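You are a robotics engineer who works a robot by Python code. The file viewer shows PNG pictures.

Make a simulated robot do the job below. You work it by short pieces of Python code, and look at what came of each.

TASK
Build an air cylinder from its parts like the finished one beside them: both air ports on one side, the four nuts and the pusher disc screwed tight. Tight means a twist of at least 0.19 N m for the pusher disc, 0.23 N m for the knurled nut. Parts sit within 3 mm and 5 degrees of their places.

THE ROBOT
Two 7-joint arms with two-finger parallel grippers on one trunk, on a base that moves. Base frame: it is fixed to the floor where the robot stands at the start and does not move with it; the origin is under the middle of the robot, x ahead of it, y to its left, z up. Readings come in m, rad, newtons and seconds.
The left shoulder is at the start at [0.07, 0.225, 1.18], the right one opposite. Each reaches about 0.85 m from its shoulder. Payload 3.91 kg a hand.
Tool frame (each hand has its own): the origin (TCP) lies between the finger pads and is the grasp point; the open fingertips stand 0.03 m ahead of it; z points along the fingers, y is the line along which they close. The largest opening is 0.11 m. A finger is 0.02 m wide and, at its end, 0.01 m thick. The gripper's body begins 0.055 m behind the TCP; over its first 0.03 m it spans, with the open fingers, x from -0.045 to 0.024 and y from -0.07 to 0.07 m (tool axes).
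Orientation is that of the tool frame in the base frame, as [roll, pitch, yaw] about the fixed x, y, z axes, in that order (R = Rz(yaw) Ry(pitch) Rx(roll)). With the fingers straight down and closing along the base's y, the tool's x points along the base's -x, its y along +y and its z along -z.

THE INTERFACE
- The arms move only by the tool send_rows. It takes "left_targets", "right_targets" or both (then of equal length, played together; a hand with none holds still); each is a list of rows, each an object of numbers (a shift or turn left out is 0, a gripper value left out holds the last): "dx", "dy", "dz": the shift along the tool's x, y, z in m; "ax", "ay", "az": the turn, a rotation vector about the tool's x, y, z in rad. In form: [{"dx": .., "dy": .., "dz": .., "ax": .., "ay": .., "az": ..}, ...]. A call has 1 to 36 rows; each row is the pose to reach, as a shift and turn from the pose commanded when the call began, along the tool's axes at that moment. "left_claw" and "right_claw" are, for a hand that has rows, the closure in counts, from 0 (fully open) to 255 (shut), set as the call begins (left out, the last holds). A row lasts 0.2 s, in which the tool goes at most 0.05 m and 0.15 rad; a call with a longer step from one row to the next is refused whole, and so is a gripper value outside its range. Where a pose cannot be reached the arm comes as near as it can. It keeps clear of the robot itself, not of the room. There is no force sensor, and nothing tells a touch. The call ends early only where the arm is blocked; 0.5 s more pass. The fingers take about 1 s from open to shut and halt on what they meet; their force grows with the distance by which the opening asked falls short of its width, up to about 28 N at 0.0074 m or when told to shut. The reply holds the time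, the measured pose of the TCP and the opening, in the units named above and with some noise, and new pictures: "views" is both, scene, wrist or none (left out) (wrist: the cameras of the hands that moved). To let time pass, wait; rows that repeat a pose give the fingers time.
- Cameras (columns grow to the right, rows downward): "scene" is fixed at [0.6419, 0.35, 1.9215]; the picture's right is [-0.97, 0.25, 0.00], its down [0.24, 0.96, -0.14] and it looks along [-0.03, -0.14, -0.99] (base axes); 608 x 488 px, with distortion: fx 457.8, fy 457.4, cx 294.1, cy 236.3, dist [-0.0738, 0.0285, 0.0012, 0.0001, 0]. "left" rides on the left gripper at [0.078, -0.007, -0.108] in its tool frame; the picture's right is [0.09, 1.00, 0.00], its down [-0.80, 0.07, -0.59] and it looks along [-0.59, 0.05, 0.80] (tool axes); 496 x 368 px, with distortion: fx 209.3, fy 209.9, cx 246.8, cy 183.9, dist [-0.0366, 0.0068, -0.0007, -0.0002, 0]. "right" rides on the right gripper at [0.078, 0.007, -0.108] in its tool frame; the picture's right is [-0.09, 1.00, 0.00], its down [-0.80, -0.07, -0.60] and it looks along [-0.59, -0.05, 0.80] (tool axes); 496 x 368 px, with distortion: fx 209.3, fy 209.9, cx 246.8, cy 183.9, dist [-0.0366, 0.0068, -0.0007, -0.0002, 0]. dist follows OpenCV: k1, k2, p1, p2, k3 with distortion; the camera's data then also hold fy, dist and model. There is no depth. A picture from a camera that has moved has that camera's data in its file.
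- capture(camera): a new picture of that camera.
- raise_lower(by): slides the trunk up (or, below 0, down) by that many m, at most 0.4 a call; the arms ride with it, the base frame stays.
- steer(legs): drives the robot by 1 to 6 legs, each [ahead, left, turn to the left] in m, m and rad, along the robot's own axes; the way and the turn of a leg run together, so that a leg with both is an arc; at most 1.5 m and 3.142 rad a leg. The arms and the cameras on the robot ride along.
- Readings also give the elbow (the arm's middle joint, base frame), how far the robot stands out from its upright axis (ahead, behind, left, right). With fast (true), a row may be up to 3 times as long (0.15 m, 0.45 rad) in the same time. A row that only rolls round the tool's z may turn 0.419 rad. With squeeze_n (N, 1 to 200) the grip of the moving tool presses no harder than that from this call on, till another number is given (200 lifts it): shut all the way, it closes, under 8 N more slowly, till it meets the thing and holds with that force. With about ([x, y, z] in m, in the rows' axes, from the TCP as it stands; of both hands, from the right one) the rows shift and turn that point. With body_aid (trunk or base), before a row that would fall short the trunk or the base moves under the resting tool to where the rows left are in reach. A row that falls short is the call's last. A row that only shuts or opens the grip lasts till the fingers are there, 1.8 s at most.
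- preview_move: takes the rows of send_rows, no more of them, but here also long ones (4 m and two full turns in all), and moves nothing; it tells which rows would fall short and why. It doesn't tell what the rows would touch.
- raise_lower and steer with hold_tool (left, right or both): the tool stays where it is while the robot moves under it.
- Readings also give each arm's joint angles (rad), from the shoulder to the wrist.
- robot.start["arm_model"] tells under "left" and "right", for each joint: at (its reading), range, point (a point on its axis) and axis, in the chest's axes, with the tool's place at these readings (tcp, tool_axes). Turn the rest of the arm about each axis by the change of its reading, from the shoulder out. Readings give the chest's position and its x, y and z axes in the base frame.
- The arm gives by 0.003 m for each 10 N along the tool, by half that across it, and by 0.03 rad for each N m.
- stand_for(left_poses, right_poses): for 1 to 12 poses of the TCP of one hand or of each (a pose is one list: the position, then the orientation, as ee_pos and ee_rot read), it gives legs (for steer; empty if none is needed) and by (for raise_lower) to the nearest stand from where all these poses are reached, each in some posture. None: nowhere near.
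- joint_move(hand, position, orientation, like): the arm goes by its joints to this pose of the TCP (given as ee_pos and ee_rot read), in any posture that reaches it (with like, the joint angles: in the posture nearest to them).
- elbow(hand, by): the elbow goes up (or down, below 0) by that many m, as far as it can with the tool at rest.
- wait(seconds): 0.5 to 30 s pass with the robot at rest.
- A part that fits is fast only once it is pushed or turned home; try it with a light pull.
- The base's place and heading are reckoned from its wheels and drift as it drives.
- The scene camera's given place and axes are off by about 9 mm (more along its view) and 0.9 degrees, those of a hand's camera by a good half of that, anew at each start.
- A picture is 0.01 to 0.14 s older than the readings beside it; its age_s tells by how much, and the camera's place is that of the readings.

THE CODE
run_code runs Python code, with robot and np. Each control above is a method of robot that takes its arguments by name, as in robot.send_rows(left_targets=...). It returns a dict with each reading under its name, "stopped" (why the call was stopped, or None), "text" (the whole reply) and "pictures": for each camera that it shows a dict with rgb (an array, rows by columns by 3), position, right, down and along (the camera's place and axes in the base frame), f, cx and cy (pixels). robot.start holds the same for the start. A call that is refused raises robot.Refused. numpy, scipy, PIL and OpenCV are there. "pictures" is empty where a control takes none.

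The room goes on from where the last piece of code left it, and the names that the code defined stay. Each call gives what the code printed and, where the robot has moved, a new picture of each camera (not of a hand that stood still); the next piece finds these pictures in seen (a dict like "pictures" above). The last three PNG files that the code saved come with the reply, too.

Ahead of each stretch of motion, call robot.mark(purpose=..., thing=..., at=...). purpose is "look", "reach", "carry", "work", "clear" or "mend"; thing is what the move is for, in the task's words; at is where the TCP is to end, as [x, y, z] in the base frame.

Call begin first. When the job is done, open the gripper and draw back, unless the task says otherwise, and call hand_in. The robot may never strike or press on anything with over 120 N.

Request:
begin()

```text
The code runs in /workdir/runs/start0.
time_s: 0.0
left_ee_pos: [0.348, 0.3756, 1.1513]
left_ee_rot: [-3.14, 0.001, 3.141]
left_opening: 0.11
left_joint angles: [0.178, 2.367, 0.152, 2.04, -1.463, 0.853, 2.08]
left_elbow: [0.0502, 0.4331, 1.3966]
right_ee_pos: [0.3422, -0.296, 1.1631]
right_ee_rot: [-3.141, -0.002, 3.141]
right_opening: 0.1102
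right_joint angles: [0.15, 2.48, 0.335, 2.157, -1.295, 0.993, 2.4]
right_elbow: [0.0498, -0.4047, 1.4212]
trunk travel left (down, up): [-0.675, 0.265]
robot x, y, heading: [0.0022, 0.0004, 0.002]
stands out: [0.397, 0.265, 0.512, 0.482]
chest position: [0.0023, 0.0008, 1.1789]
chest axes: [[1.0, 0.0, -0.0022], [0.0, 1.0, -0.0003], [0.0022, 0.0003, 1.0]]
at 0 s; pictures: scene, right, left
```

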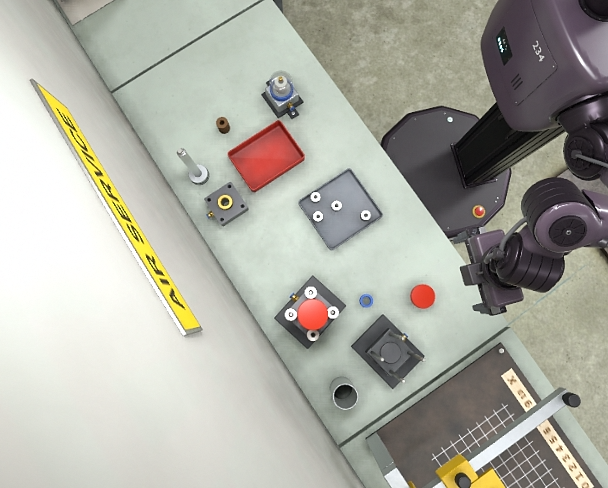

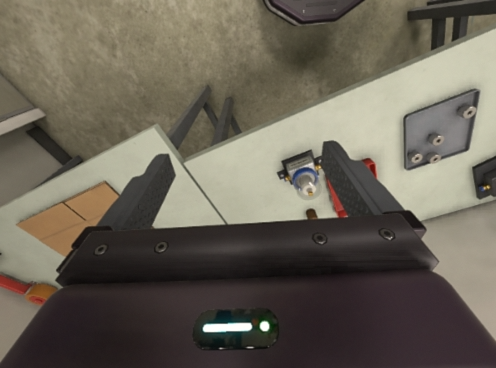

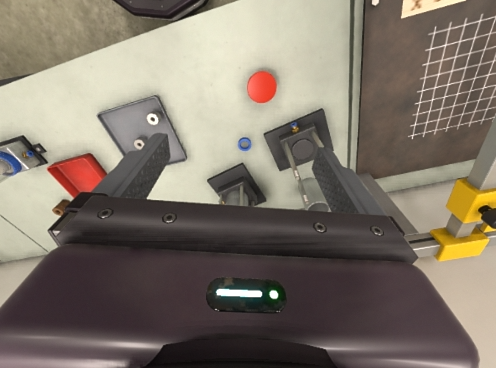

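```python
from PIL import Image
import cv2, os
print(robot.start.keys())
for k,v in robot.start.items():
    if k not in('pictures',): print(k, v)
for k,p in robot.start['pictures'].items():
    print(k,{a:b for a,b in p.items() if a!='rgb'})
def crop(rgb,box,s,name):
    im=Image.fromarray(rgb).crop(box); im=im.resize((im.width*s,im.height*s),Image.BICUBIC); im.save(name)
sc=robot.start['pictures']['scene']['rgb']
crop(sc,(260,260,450,430),6,'a.png')
crop(sc,(160,50,400,260),5,'b.png')
crop(robot.start['pictures']['left']['rgb'],(80,50,360,230),4,'c.png')
```

```text
dict_keys(['stopped', 'text', 'time_s', 'left_ee_pos', 'left_ee_rot', 'left_opening', 'left_joint angles', 'left_elbow', 'right_ee_pos', 'right_ee_rot', 'right_opening', 'right_joint angles', 'right_elbow', 'trunk travel left (down, up)', 'robot x, y, heading', 'stands out', 'chest position', 'chest axes', 'pictures', 'arm_model'])
stopped None
text time_s: 0.0
left_ee_pos: [0.348, 0.3756, 1.1513]
left_ee_rot: [-3.14, 0.001, 3.141]
left_opening: 0.11
left_joint angles: [0.178, 2.367, 0.152, 2.04, -1.463, 0.853, 2.08]
left_elbow: [0.0502, 0.4331, 1.3966]
right_ee_pos: [0.3422, -0.296, 1.1631]
right_ee_rot: [-3.141, -0.002, 3.141]
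right_opening: 0.1102
right_joint angles: [0.15, 2.48, 0.335, 2.157, -1.295, 0.993, 2.4]
right_elbow: [0.0498, -0.4047, 1.4212]
trunk travel left (down, up): [-0.675, 0.265]
robot x, y, heading: [0.0022, 0.0004, 0.002]
stands out: [0.397, 0.265, 0.512, 0.482]
chest position: [0.0023, 0.0008, 1.1789]
chest axes: [[1.0, 0.0, -0.0022], [0.0, 1.0, -0.0003], [0.0022, 0.0003, 1.0]]
time_s 0.0
left_ee_pos [0.348, 0.3756, 1.1513]
left_ee_rot [-3.14, 0.001, 3.141]
left_opening 0.11
left_joint angles [0.178, 2.367, 0.152, 2.04, -1.463, 0.853, 2.08]
left_elbow [0.0502, 0.4331, 1.3966]
right_ee_pos [0.3422, -0.296, 1.1631]
right_ee_rot [-3.141, -0.002, 3.141]
right_opening 0.1102
right_joint angles [0.15, 2.48, 0.335, 2.157, -1.295, 0.993, 2.4]
right_elbow [0.0498, -0.4047, 1.4212]
trunk travel left (down, up) [-0.675, 0.265]
robot x, y, heading [0.0022, 0.0004, 0.002]
stands out [0.397, 0.265, 0.512, 0.482]
chest position [0.0023, 0.0008, 1.1789]
chest axes [[1.0, 0.0, -0.0022], [0.0, 1.0, -0.0003], [0.0022, 0.0003, 1.0]]
arm_model {'left': {'at': [0.1775, 2.36649, 0.15219, 2.03994, -1.46241, 0.85294, 2.07991], 'range': [[-1.15192, 2.96706], [-0.40143, 2.56563], [-2.56563, 2.56563], [0.03491, 2.51327], [-1.46608, 1.46608], [-2.00713, 2.00713], [-3.00197, 3.00197]], 'point': [[0.0674, 0.1546, 0.0004], [0.0674, 0.2246, 0.0004], [0.0559, 0.2876, 0.0637], [0.0482, 0.4323, 0.217], [0.3134, 0.3261, 0.2129], [0.3411, 0.3754, 0.1636], [0.3413, 0.3754, 0.1086]], 'axis': [[0.0, -1.0, -0.0003], [0.9839, -0.0001, 0.1787], [0.1277, -0.6995, -0.7031], [0.2727, 0.7064, -0.6532], [-0.3174, -0.5749, -0.7542], [-0.8734, 0.4869, -0.0036], [-0.0039, 0.0005, 1.0]], 'slides': [False, False, False, False, False, False, False], 'tcp': [0.3418, 0.3753, -0.0264], 'tool_axes': [[-1.0, -0.0005, -0.0039], [-0.0005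, 1.0, -0.0005], [0.0039, -0.0005, -1.0]]}, 'right': {'at': [0.15027, 2.47994, 0.33475, 2.1567, -1.29556, 0.99362, 2.39983], 'range': [[-1.15192, 2.96706], [-0.40143, 2.56563], [-2.56563, 2.56563], [0.03491, 2.51327], [-1.46608, 1.46608], [-2.00713, 2.00713], [-3.00197, 3.00197]], 'point': [[0.0674, -0.1554, 0.0003], [0.0674, -0.2254, 0.0003], [0.0566, -0.2807, 0.0704], [0.0495, -0.4046, 0.241], [0.2908, -0.2536, 0.2164], [0.3373, -0.296, 0.1756], [0.3375, -0.296, 0.1206]], 'axis': [[0.0, -1.0, -0.0003], [-0.9884, 0.0, -0.1518], [-0.1198, -0.6147, 0.7796], [-0.4128, 0.745, 0.524], [0.3995, -0.3688, 0.8392], [0.6755, 0.7373, 0.0025], [0.0034, 0.0003, -1.0]], 'slides': [False, False, False, False, False, False, False], 'tcp': [0.3379, -0.296, -0.0144], 'tool_axes': [[-1.0, -0.0001, -0.0034], [-0.0001, 1.0, 0.0003], [0.0034, 0.0003, -1.0]]}}
scene {'position': array([0.6419, 0.35  , 1.9215]), 'right': array([-0.9694,  0.2454,  0.    ]), 'down': array([ 0.243 ,  0.9598, -0.1402]), 'along': array([-0.0344, -0.1359, -0.9901]), 'f': 457.8, 'cx': 294.1, 'cy': 236.3, 'fy': 457.4, 'dist': array([-0.0738,  0.0285,  0.0012,  0.0001,  0.    ]), 'model': 'radial', 'age_s': 0.022}
right {'position': array([ 0.2655, -0.2884,  1.2716]), 'right': array([0.0863, 0.9962, 0.0014]), 'down': array([ 0.8015, -0.0703,  0.5938]), 'along': array([ 0.5917, -0.0501, -0.8046]), 'f': 209.3, 'cx': 246.8, 'cy': 183.9, 'fy': 209.9, 'dist': array([-0.0366,  0.0068, -0.0007, -0.0002,  0.    ]), 'model': 'radial', 'age_s': 0.037}
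left {'position': array([0.2685, 0.3693, 1.2597]), 'right': array([-8.91e-02,  9.96e-01, -5.00e-04]), 'down': array([0.8011, 0.0719, 0.5942]), 'along': array([ 0.5918,  0.0524, -0.8044]), 'f': 209.3, 'cx': 246.8, 'cy': 183.9, 'fy': 209.9, 'dist': array([-0.0366,  0.0068, -0.0007, -0.0002,  0.    ]), 'model': 'radial', 'age_s': 0.035}
at 0 s; pictures: a.png, b.png, c.png
```

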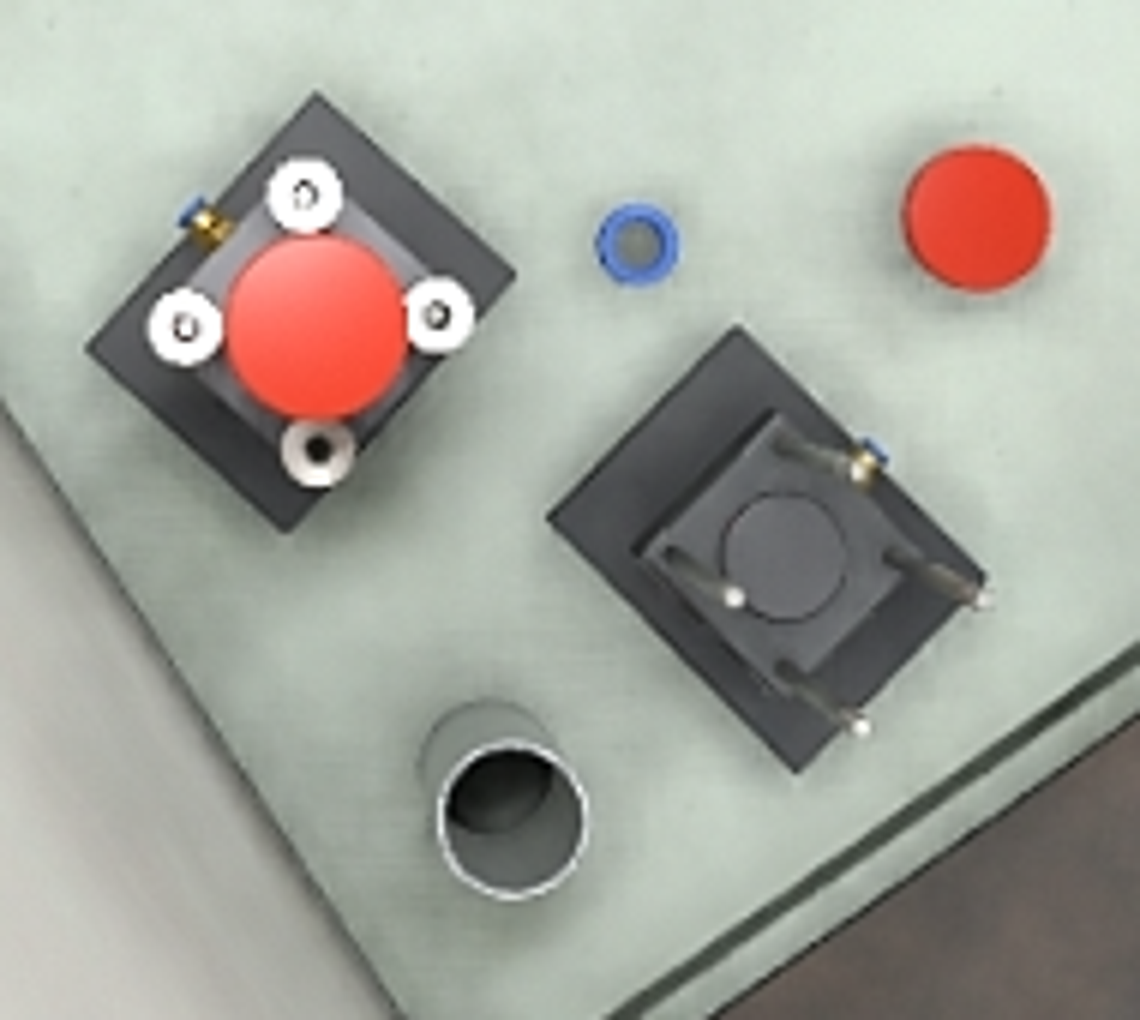

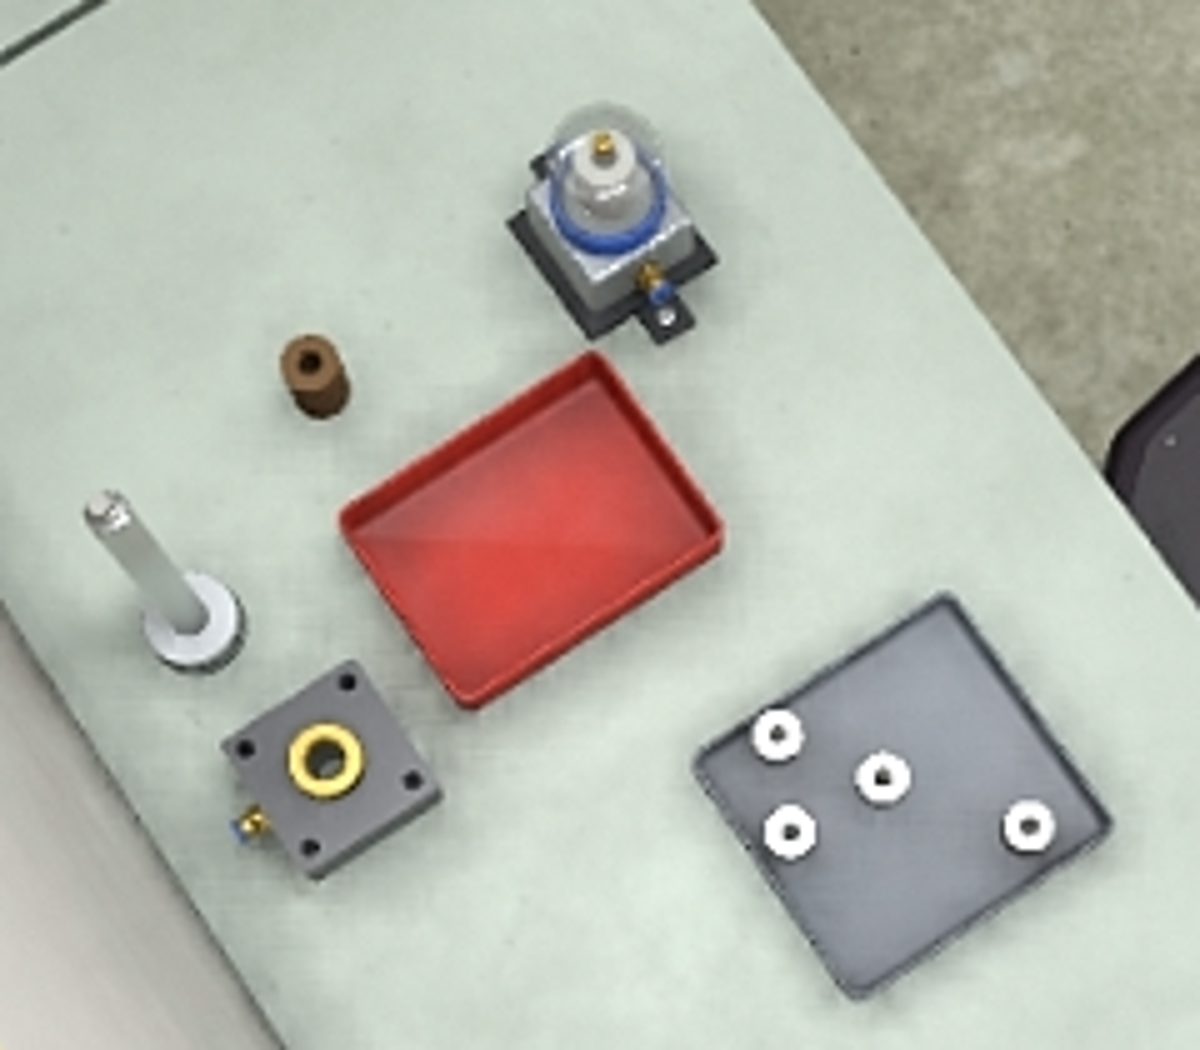

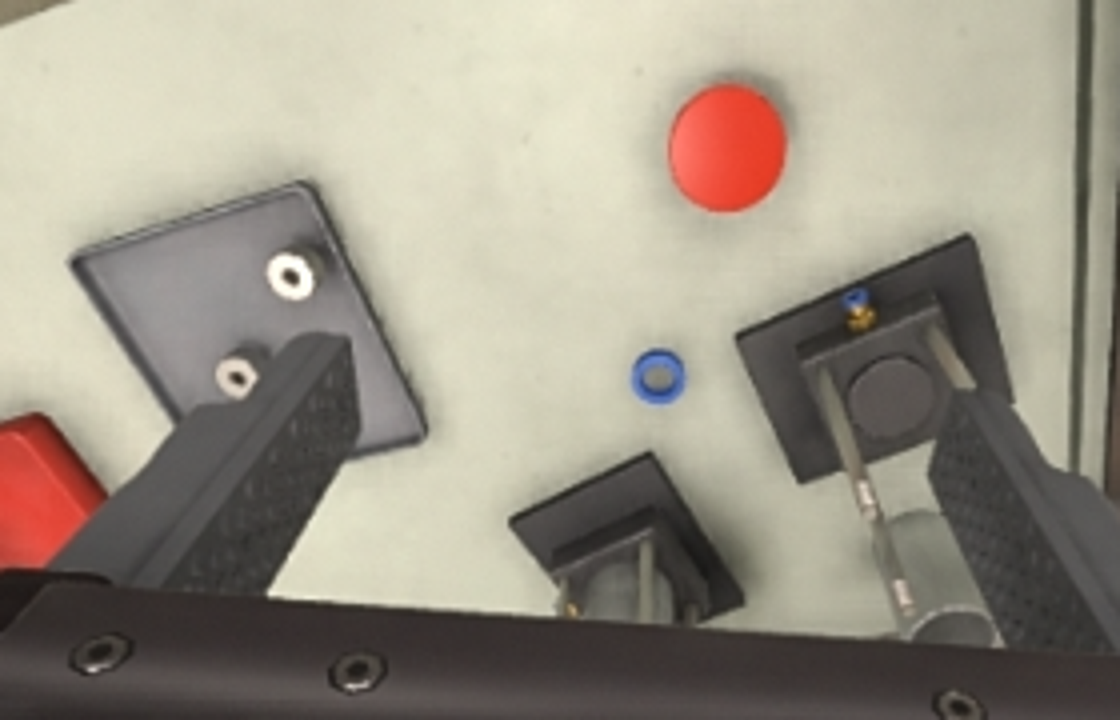

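```python
from scipy.spatial.transform import Rotation as Rot
from scipy.optimize import least_squares
np.set_printoptions(precision=4,suppress=True,linewidth=150)
def Kof(p): return np.array([[p['f'],0,p['cx']],[0,p['fy'],p['cy']],[0,0,1.]])
def Rc(p): return np.array([p['right'],p['down'],p['along']]).T
def ray(p,uv):
    n=cv2.undistortPointsIter(np.array([[uv]],float),Kof(p),np.array(p['dist']),None,None,(3,50,1e-10))[0,0]
    d=Rc(p)@np.array([n[0],n[1],1.]); return np.array(p['position']),d/np.linalg.norm(d)
def proj(p,X):
    X=np.atleast_2d(X).astype(float); c=(X-p['position'])@Rc(p)
    x=c[:,0]/c[:,2]; y=c[:,1]/c[:,2]; k1,k2,p1,p2,k3=p['dist']; r2=x*x+y*y
    f=1+k1*r2+k2*r2*r2+k3*r2**3
    xd=x*f+2*p1*x*y+p2*(r2+2*x*x); yd=y*f+p1*(r2+2*y*y)+2*p2*x*y
    return np.stack([p['f']*xd+p['cx'],p['fy']*yd+p['cy']],1)
def onz(p,uv,z):
    o,d=ray(p,uv); return o+d*(z-o[2])/d[2]
def tri(obs):
    A=np.zeros((3,3));b=np.zeros(3)
    for p,uv in obs:
        o,d=ray(p,uv); M=np.eye(3)-np.outer(d,d); A+=M;b+=M@o
    X=np.linalg.solve(A,b)
    return X,[np.round(proj(p,X)[0]-uv,1) for p,uv in obs]
def avg(cam,n=6):
    ps=[robot.capture(camera=cam)['pictures'][cam] for i in range(n)]
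    p=dict(ps[-1]); p['rgb']=np.mean([q['rgb'].astype(float) for q in ps],0).round().astype(np.uint8)
    for k in('position','right','down','along'): p[k]=np.mean([q[k] for q in ps],0)
    return p
from PIL import ImageDraw
def view(p,box,s,name,pts=None,grid=10,gain=1.0,gamma=1.0,lines=None):
    rgb=p['rgb'] if isinstance(p,dict) else p
    rgb=(np.clip((rgb/255.)**gamma*gain,0,1)*255).astype(np.uint8)
    im=Image.fromarray(rgb).crop(box); im=im.resize((im.width*s,im.height*s),Image.BICUBIC)
    d=ImageDraw.Draw(im)
    T=lambda u,v:((u-box[0]+.5)*s,(v-box[1]+.5)*s)
    if grid:
        for u in range(-(-box[0]//grid)*grid,box[2],grid):
            x=T(u,0)[0]; d.line([x,0,x,8],fill=(255,255,0)); d.text((x+2,8),str(u),fill=(255,0,255))
        for v in range(-(-box[1]//grid)*grid,box[3],grid):
            y=T(0,v)[1]; d.line([0,y,8,y],fill=(255,255,0)); d.text((10,y-5),str(v),fill=(255,0,255))
    if pts is not None:
        for u,v in pts:
            x,y=T(u,v); d.ellipse([x-1.5,y-1.5,x+1.5,y+1.5],fill=(0,255,0))
    if lines is not None:
        for L in lines: d.line([T(u,v) for u,v in L],fill=(0,255,0),width=1)
    im.save(name)
S0=avg('scene'); L0=avg('left'); R0=avg('right')
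r=robot.capture(camera='scene'); print(r['text'])
view(S0,(265,265,355,355),12,'a.png',gamma=.8)
view(S0,(325,275,445,415),8,'b.png',gamma=.7)
view(L0,(195,60,345,220),7,'c.png',gamma=.7)
```

```text
taken
at 0 s; pictures: a.png, b.png, c.png
```

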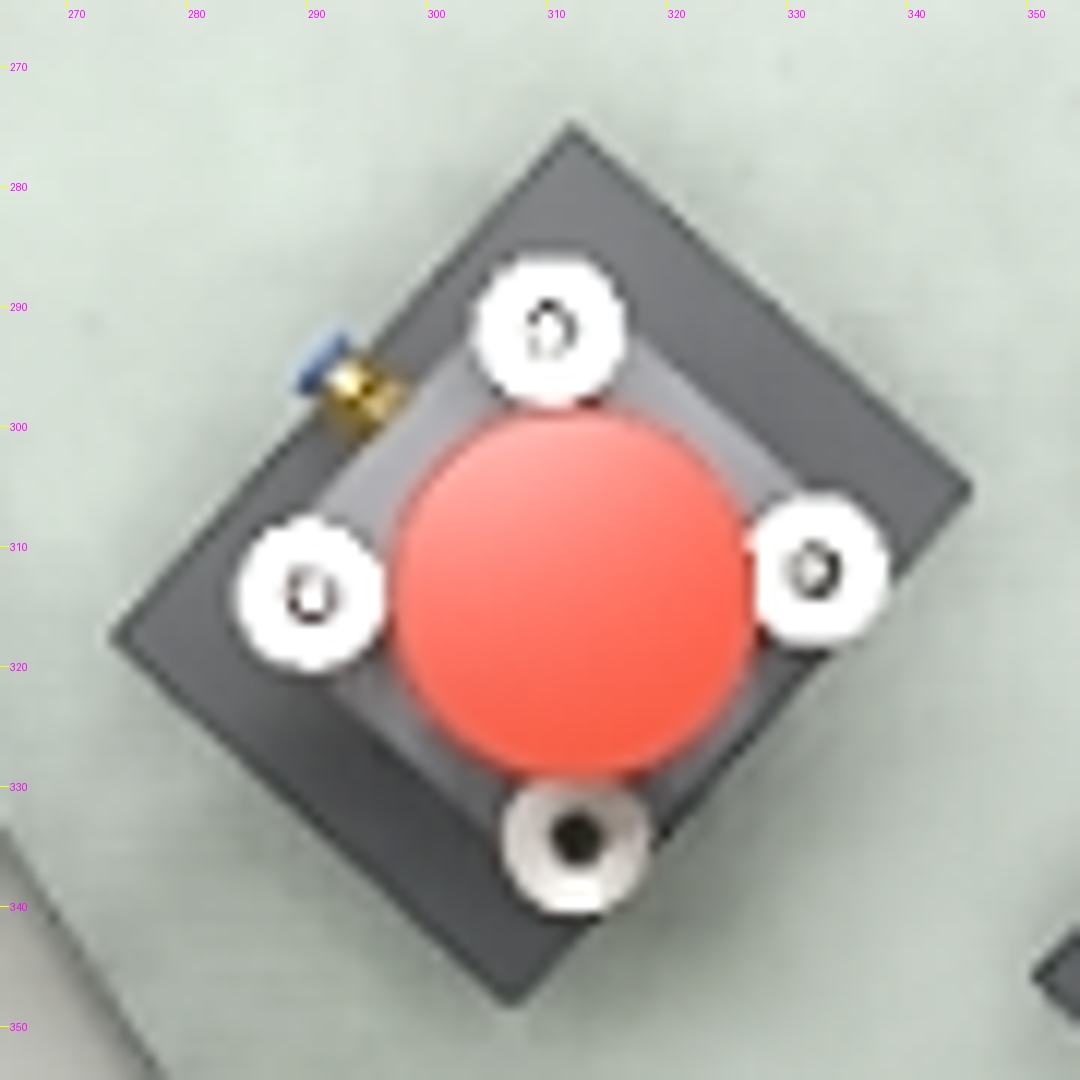

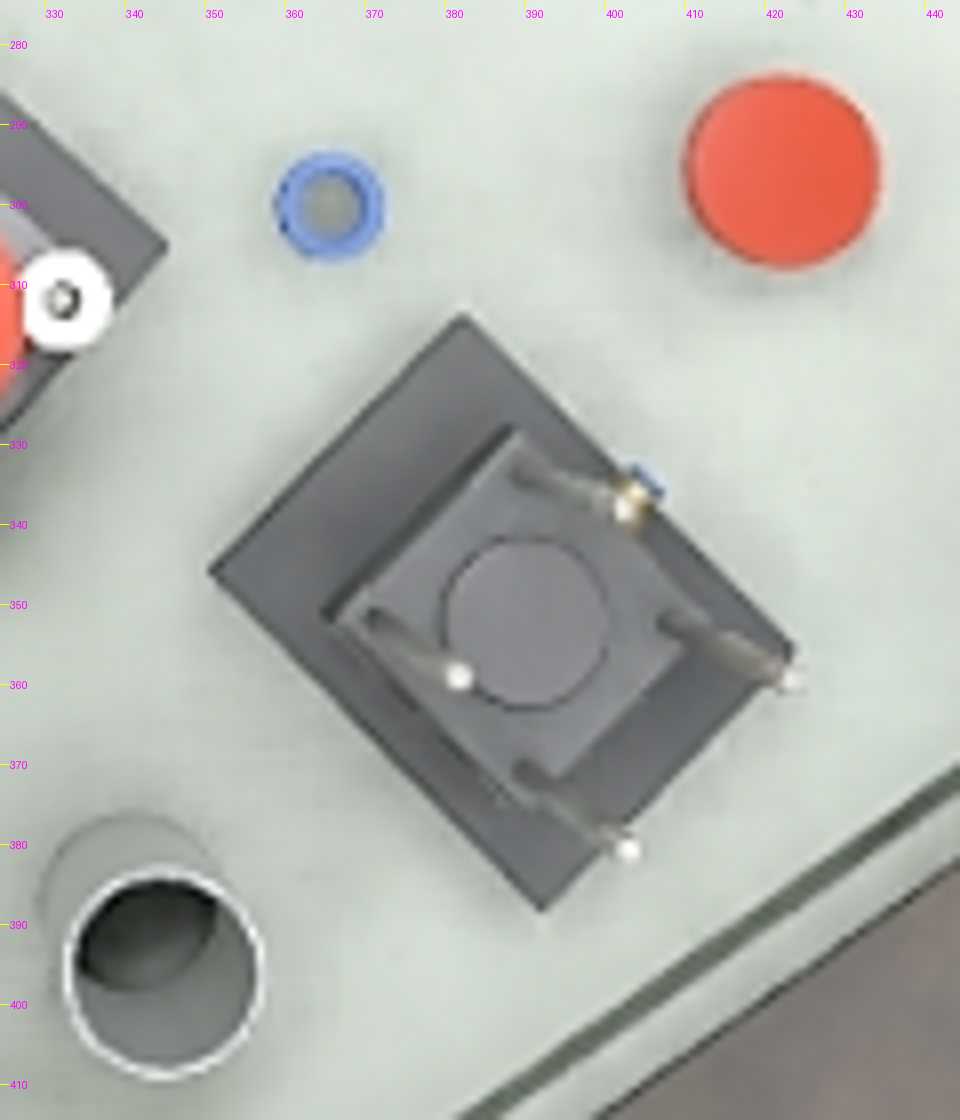

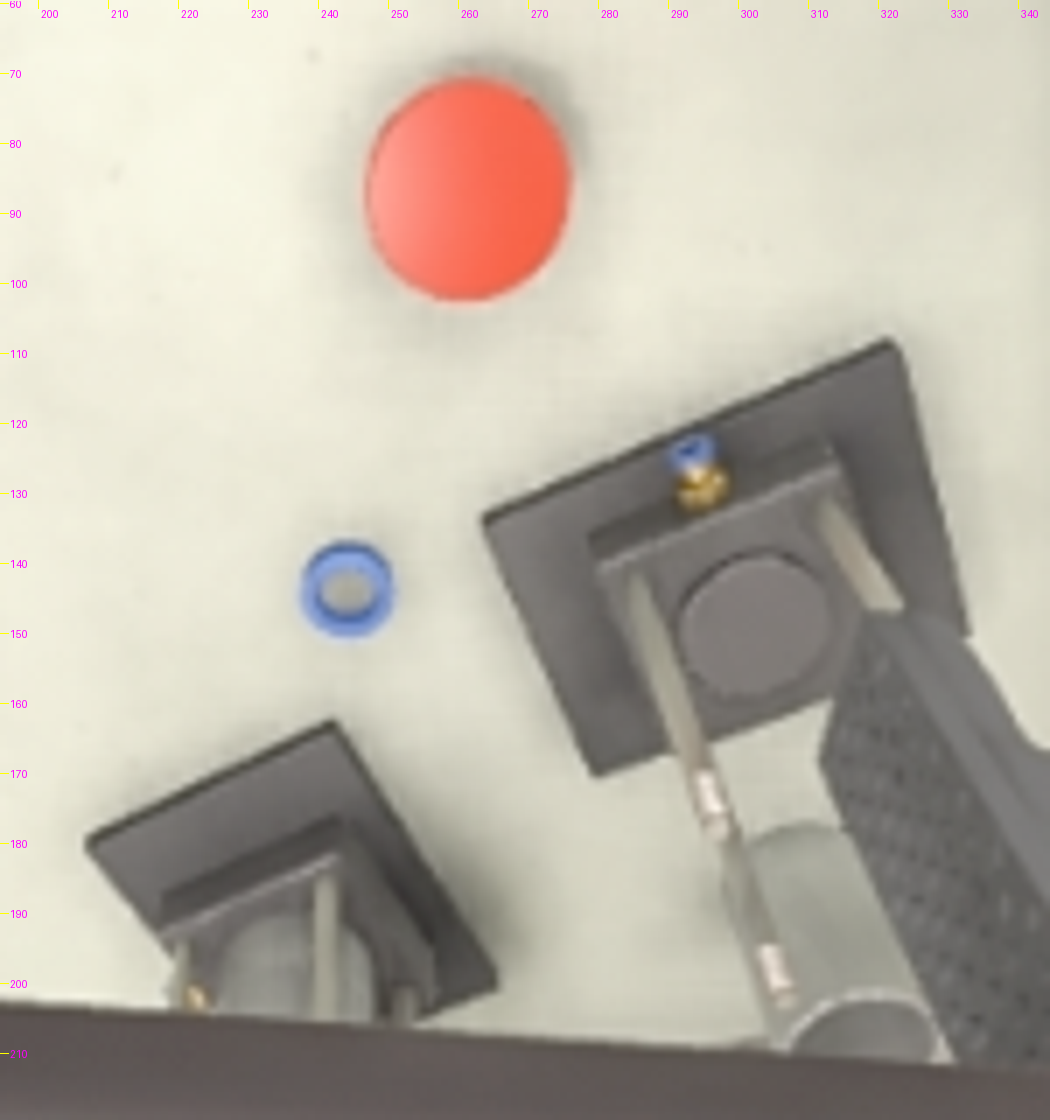

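```python
pairs={'ring':((365.7,300.2),(244.2,143.7)),'disc':((422.2,295.8),(261.3,86.5)),
'plate c1':((382.2,313.6),(263.3,133.7)),'plate c2':((423.8,355.7),(322.2,108.2)),'plate c3':((350.4,345.8),(279.5,170.3)),'plate c4':((392.2,388.4),(333.2,150.3)),
'model c1':((312.2,274.6),(206.8,180.0)),'model c2':((345.6,305.2),(242.3,162.7)),'model c3':((307,348.5),(265.6,200.5)),
'boss':((390.1,352.3),(302.4,148.7)),'rodA':((402.6,338.1),(297,178)),'rodB':((381.7,359),(306.5,202))}
for k,(a,b) in pairs.items(): print(k,*tri([(S0,a),(L0,b)]))
view(S0,(165,135,275,235),10,'a.png',gamma=.9)
view(R0,(260,80,496,230),5,'b.png',gamma=.7)
view(S0,(290,160,390,255),10,'c.png',gamma=1.5)
```

```text
ring [0.4764 0.3859 0.8254] [array([-0.5, -1.7]), array([1.8, 0.2])]
disc [0.3488 0.4078 0.8478] [array([-0.7, -2. ]), array([2.6, 0.1])]
plate c1 [0.4476 0.4257 0.8277] [array([-0.7, -1.8]), array([2. , 0.1])]
plate c2 [0.3805 0.5426 0.8246] [array([-2.2, -2.7]), array([ 3.9, -0.8])]
plate c3 [0.5401 0.4794 0.8238] [array([-0.9, -1.9]), array([ 1.9, -0. ])]
plate c4 [0.4728 0.5968 0.8238] [array([-2. , -2.5]), array([ 3.2, -0.5])]
model c1 [0.5843 0.2976 0.8266] [array([-0.1, -1. ]), array([0.9, 0.1])]
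model c2 [0.5259 0.3854 0.826 ] [array([-0.4, -1.7]), array([1.7, 0.2])]
model c3 [0.6403 0.4595 0.8245] [array([-0.8, -2.2]), array([1.9, 0.1])]
boss [0.46   0.5111 0.8578] [array([-1.4, -2.3]), array([ 2.8, -0.2])]
rodA [0.45   0.4709 0.9868] [array([-1.4, -2.3]), array([ 3.3, -0.1])]
rodB [0.5014 0.5008 0.9831] [array([-1.4, -2.2]), array([ 2.9, -0.1])]
at 0 s; pictures: a.png, b.png, c.png
```

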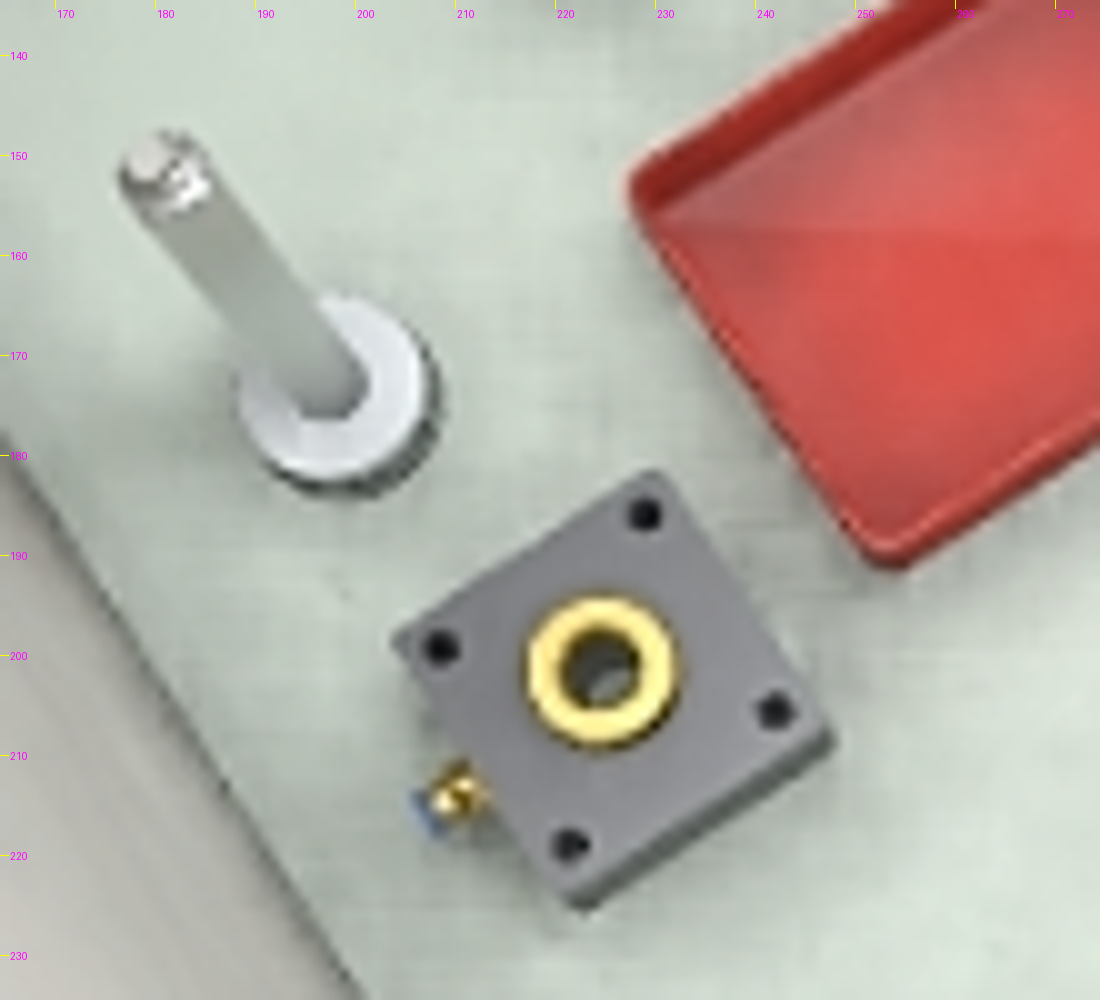

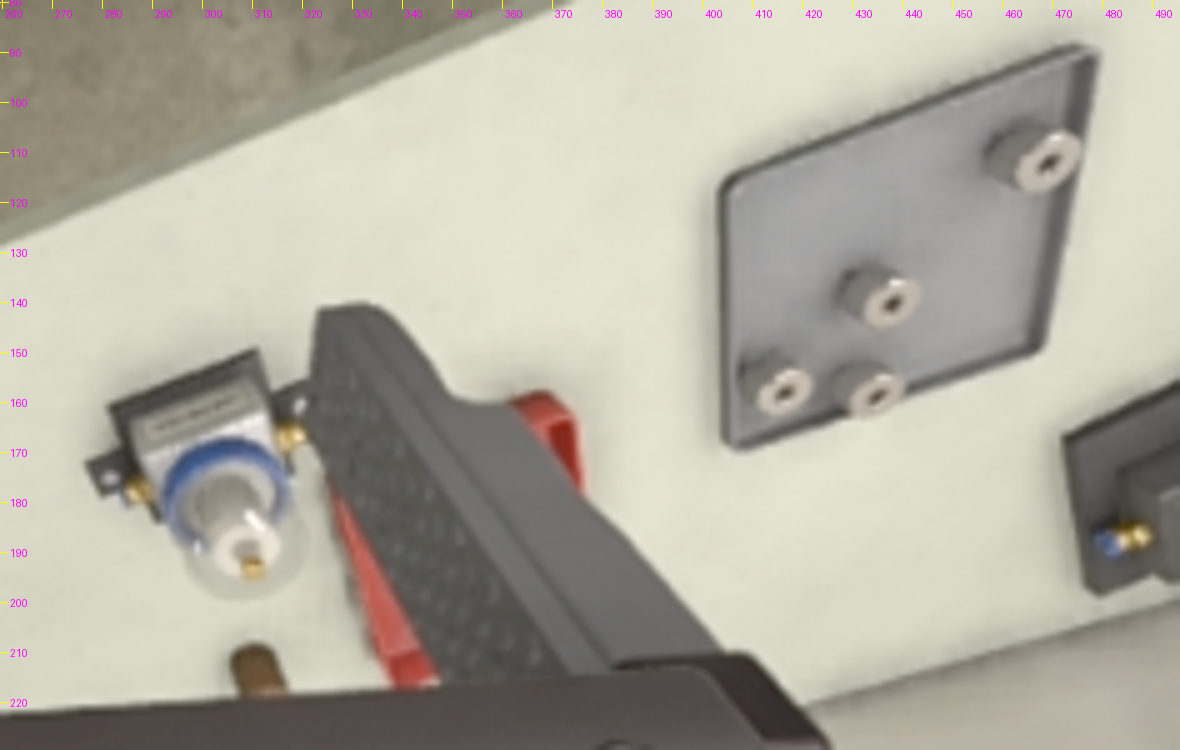

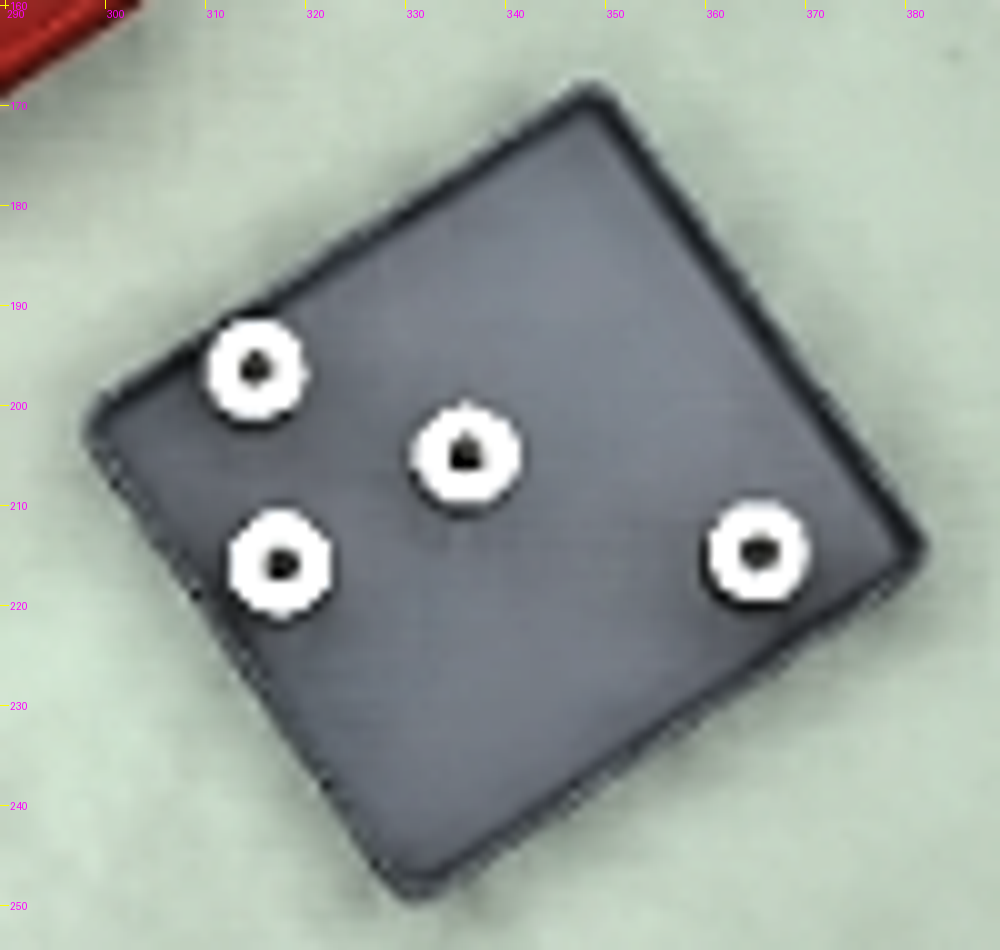

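```python
for k,uv,z in [('edge1',(275,3),.82),('edge2',(380,142),.82),('edge3',(508,326),.82),('back1',(112,92),.82),('back2',(338,446),.82),
 ('piston base',(197.3,173.3),.835),('piston top',(179,150),1.0),('cap',(224.5,201.5),.85),('cap h1',(229,186),.845),('cap h2',(208.5,199.2),.845),('cap h3',(221.5,219),.845),('cap h4',(242,205.6),.845),
 ('n1',(315,196.3),.84),('n2',(317.6,215.8),.84),('n3',(336,205),.84),('n4',(365.4,214.6),.84),('barrel bot',(341,388),.82),('barrel top',(345,396),.92),('rodA',(402.6,338.1),.985),('rodB',(381.7,359),.985),('rodC',(403,380.6),.985),('rodD',(423.3,359.3),.985),('model',(312,313.7),1.03),('brown',(222,122),.85),('filter',(280,80),.92)]:
    print(k,onz(S0,uv,z))
print(tri([(S0,(315,196.3)),(R0,(416.5,157.7))]),tri([(S0,(317.6,215.8)),(R0,(435,158.8))]),tri([(S0,(336,205)),(R0,(438.2,140))]),tri([(S0,(365.4,214.6)),(R0,(469.3,112))]))
view(S0,(0,0,608,488),2,'a.png',grid=50)
view(L0,(0,0,496,368),3,'b.png',grid=50)
view(R0,(0,0,496,368),3,'c.png',grid=50)
```

```text
edge1 [ 0.4983 -0.4257  0.82  ]
edge2 [0.3349 0.019  0.82  ]
edge3 [0.1585 0.536  0.82  ]
back1 [ 0.9687 -0.2843  0.82  ]
back2 [0.6255 0.6986 0.82  ]
piston base [ 0.7963 -0.0093  0.835 ]
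piston top [ 0.7997 -0.0141  1.    ]
cap [0.7456 0.0803 0.85  ]
cap h1 [0.727  0.0443 0.845 ]
cap h2 [0.7823 0.0639 0.845 ]
cap h3 [0.7626 0.119  0.845 ]
cap h4 [0.7075 0.0993 0.845 ]
n1 [0.5313 0.1192 0.84  ]
n2 [0.5374 0.1671 0.84  ]
n3 [0.4876 0.1524 0.84  ]
n4 [0.425  0.1925 0.84  ]
barrel bot [0.5853 0.5732 0.82  ]
barrel top [0.5864 0.5711 0.92  ]
rodA [0.4482 0.4762 0.985 ]
rodB [0.5002 0.5054 0.985 ]
rodC [0.47   0.5571 0.985 ]
rodD [0.4189 0.5272 0.985 ]
model [0.6145 0.382  1.03  ]
brown [ 0.7072 -0.1173  0.85  ]
filter [ 0.5482 -0.1549  0.92  ]
(array([0.5387, 0.1113, 0.8302]), [array([-3.9, -1.4]), array([ 3.5, -3.3])]) (array([0.5453, 0.1599, 0.8306]), [array([-4.1, -1.4]), array([ 3.8, -3.4])]) (array([0.4948, 0.1455, 0.8298]), [array([-4. , -1.1]), array([ 3.9, -3.6])]) (array([0.4324, 0.1864, 0.8293]), [array([-4.3, -0.8]), array([ 4.9, -4.3])])
at 0 s; pictures: a.png, b.png, c.png
```

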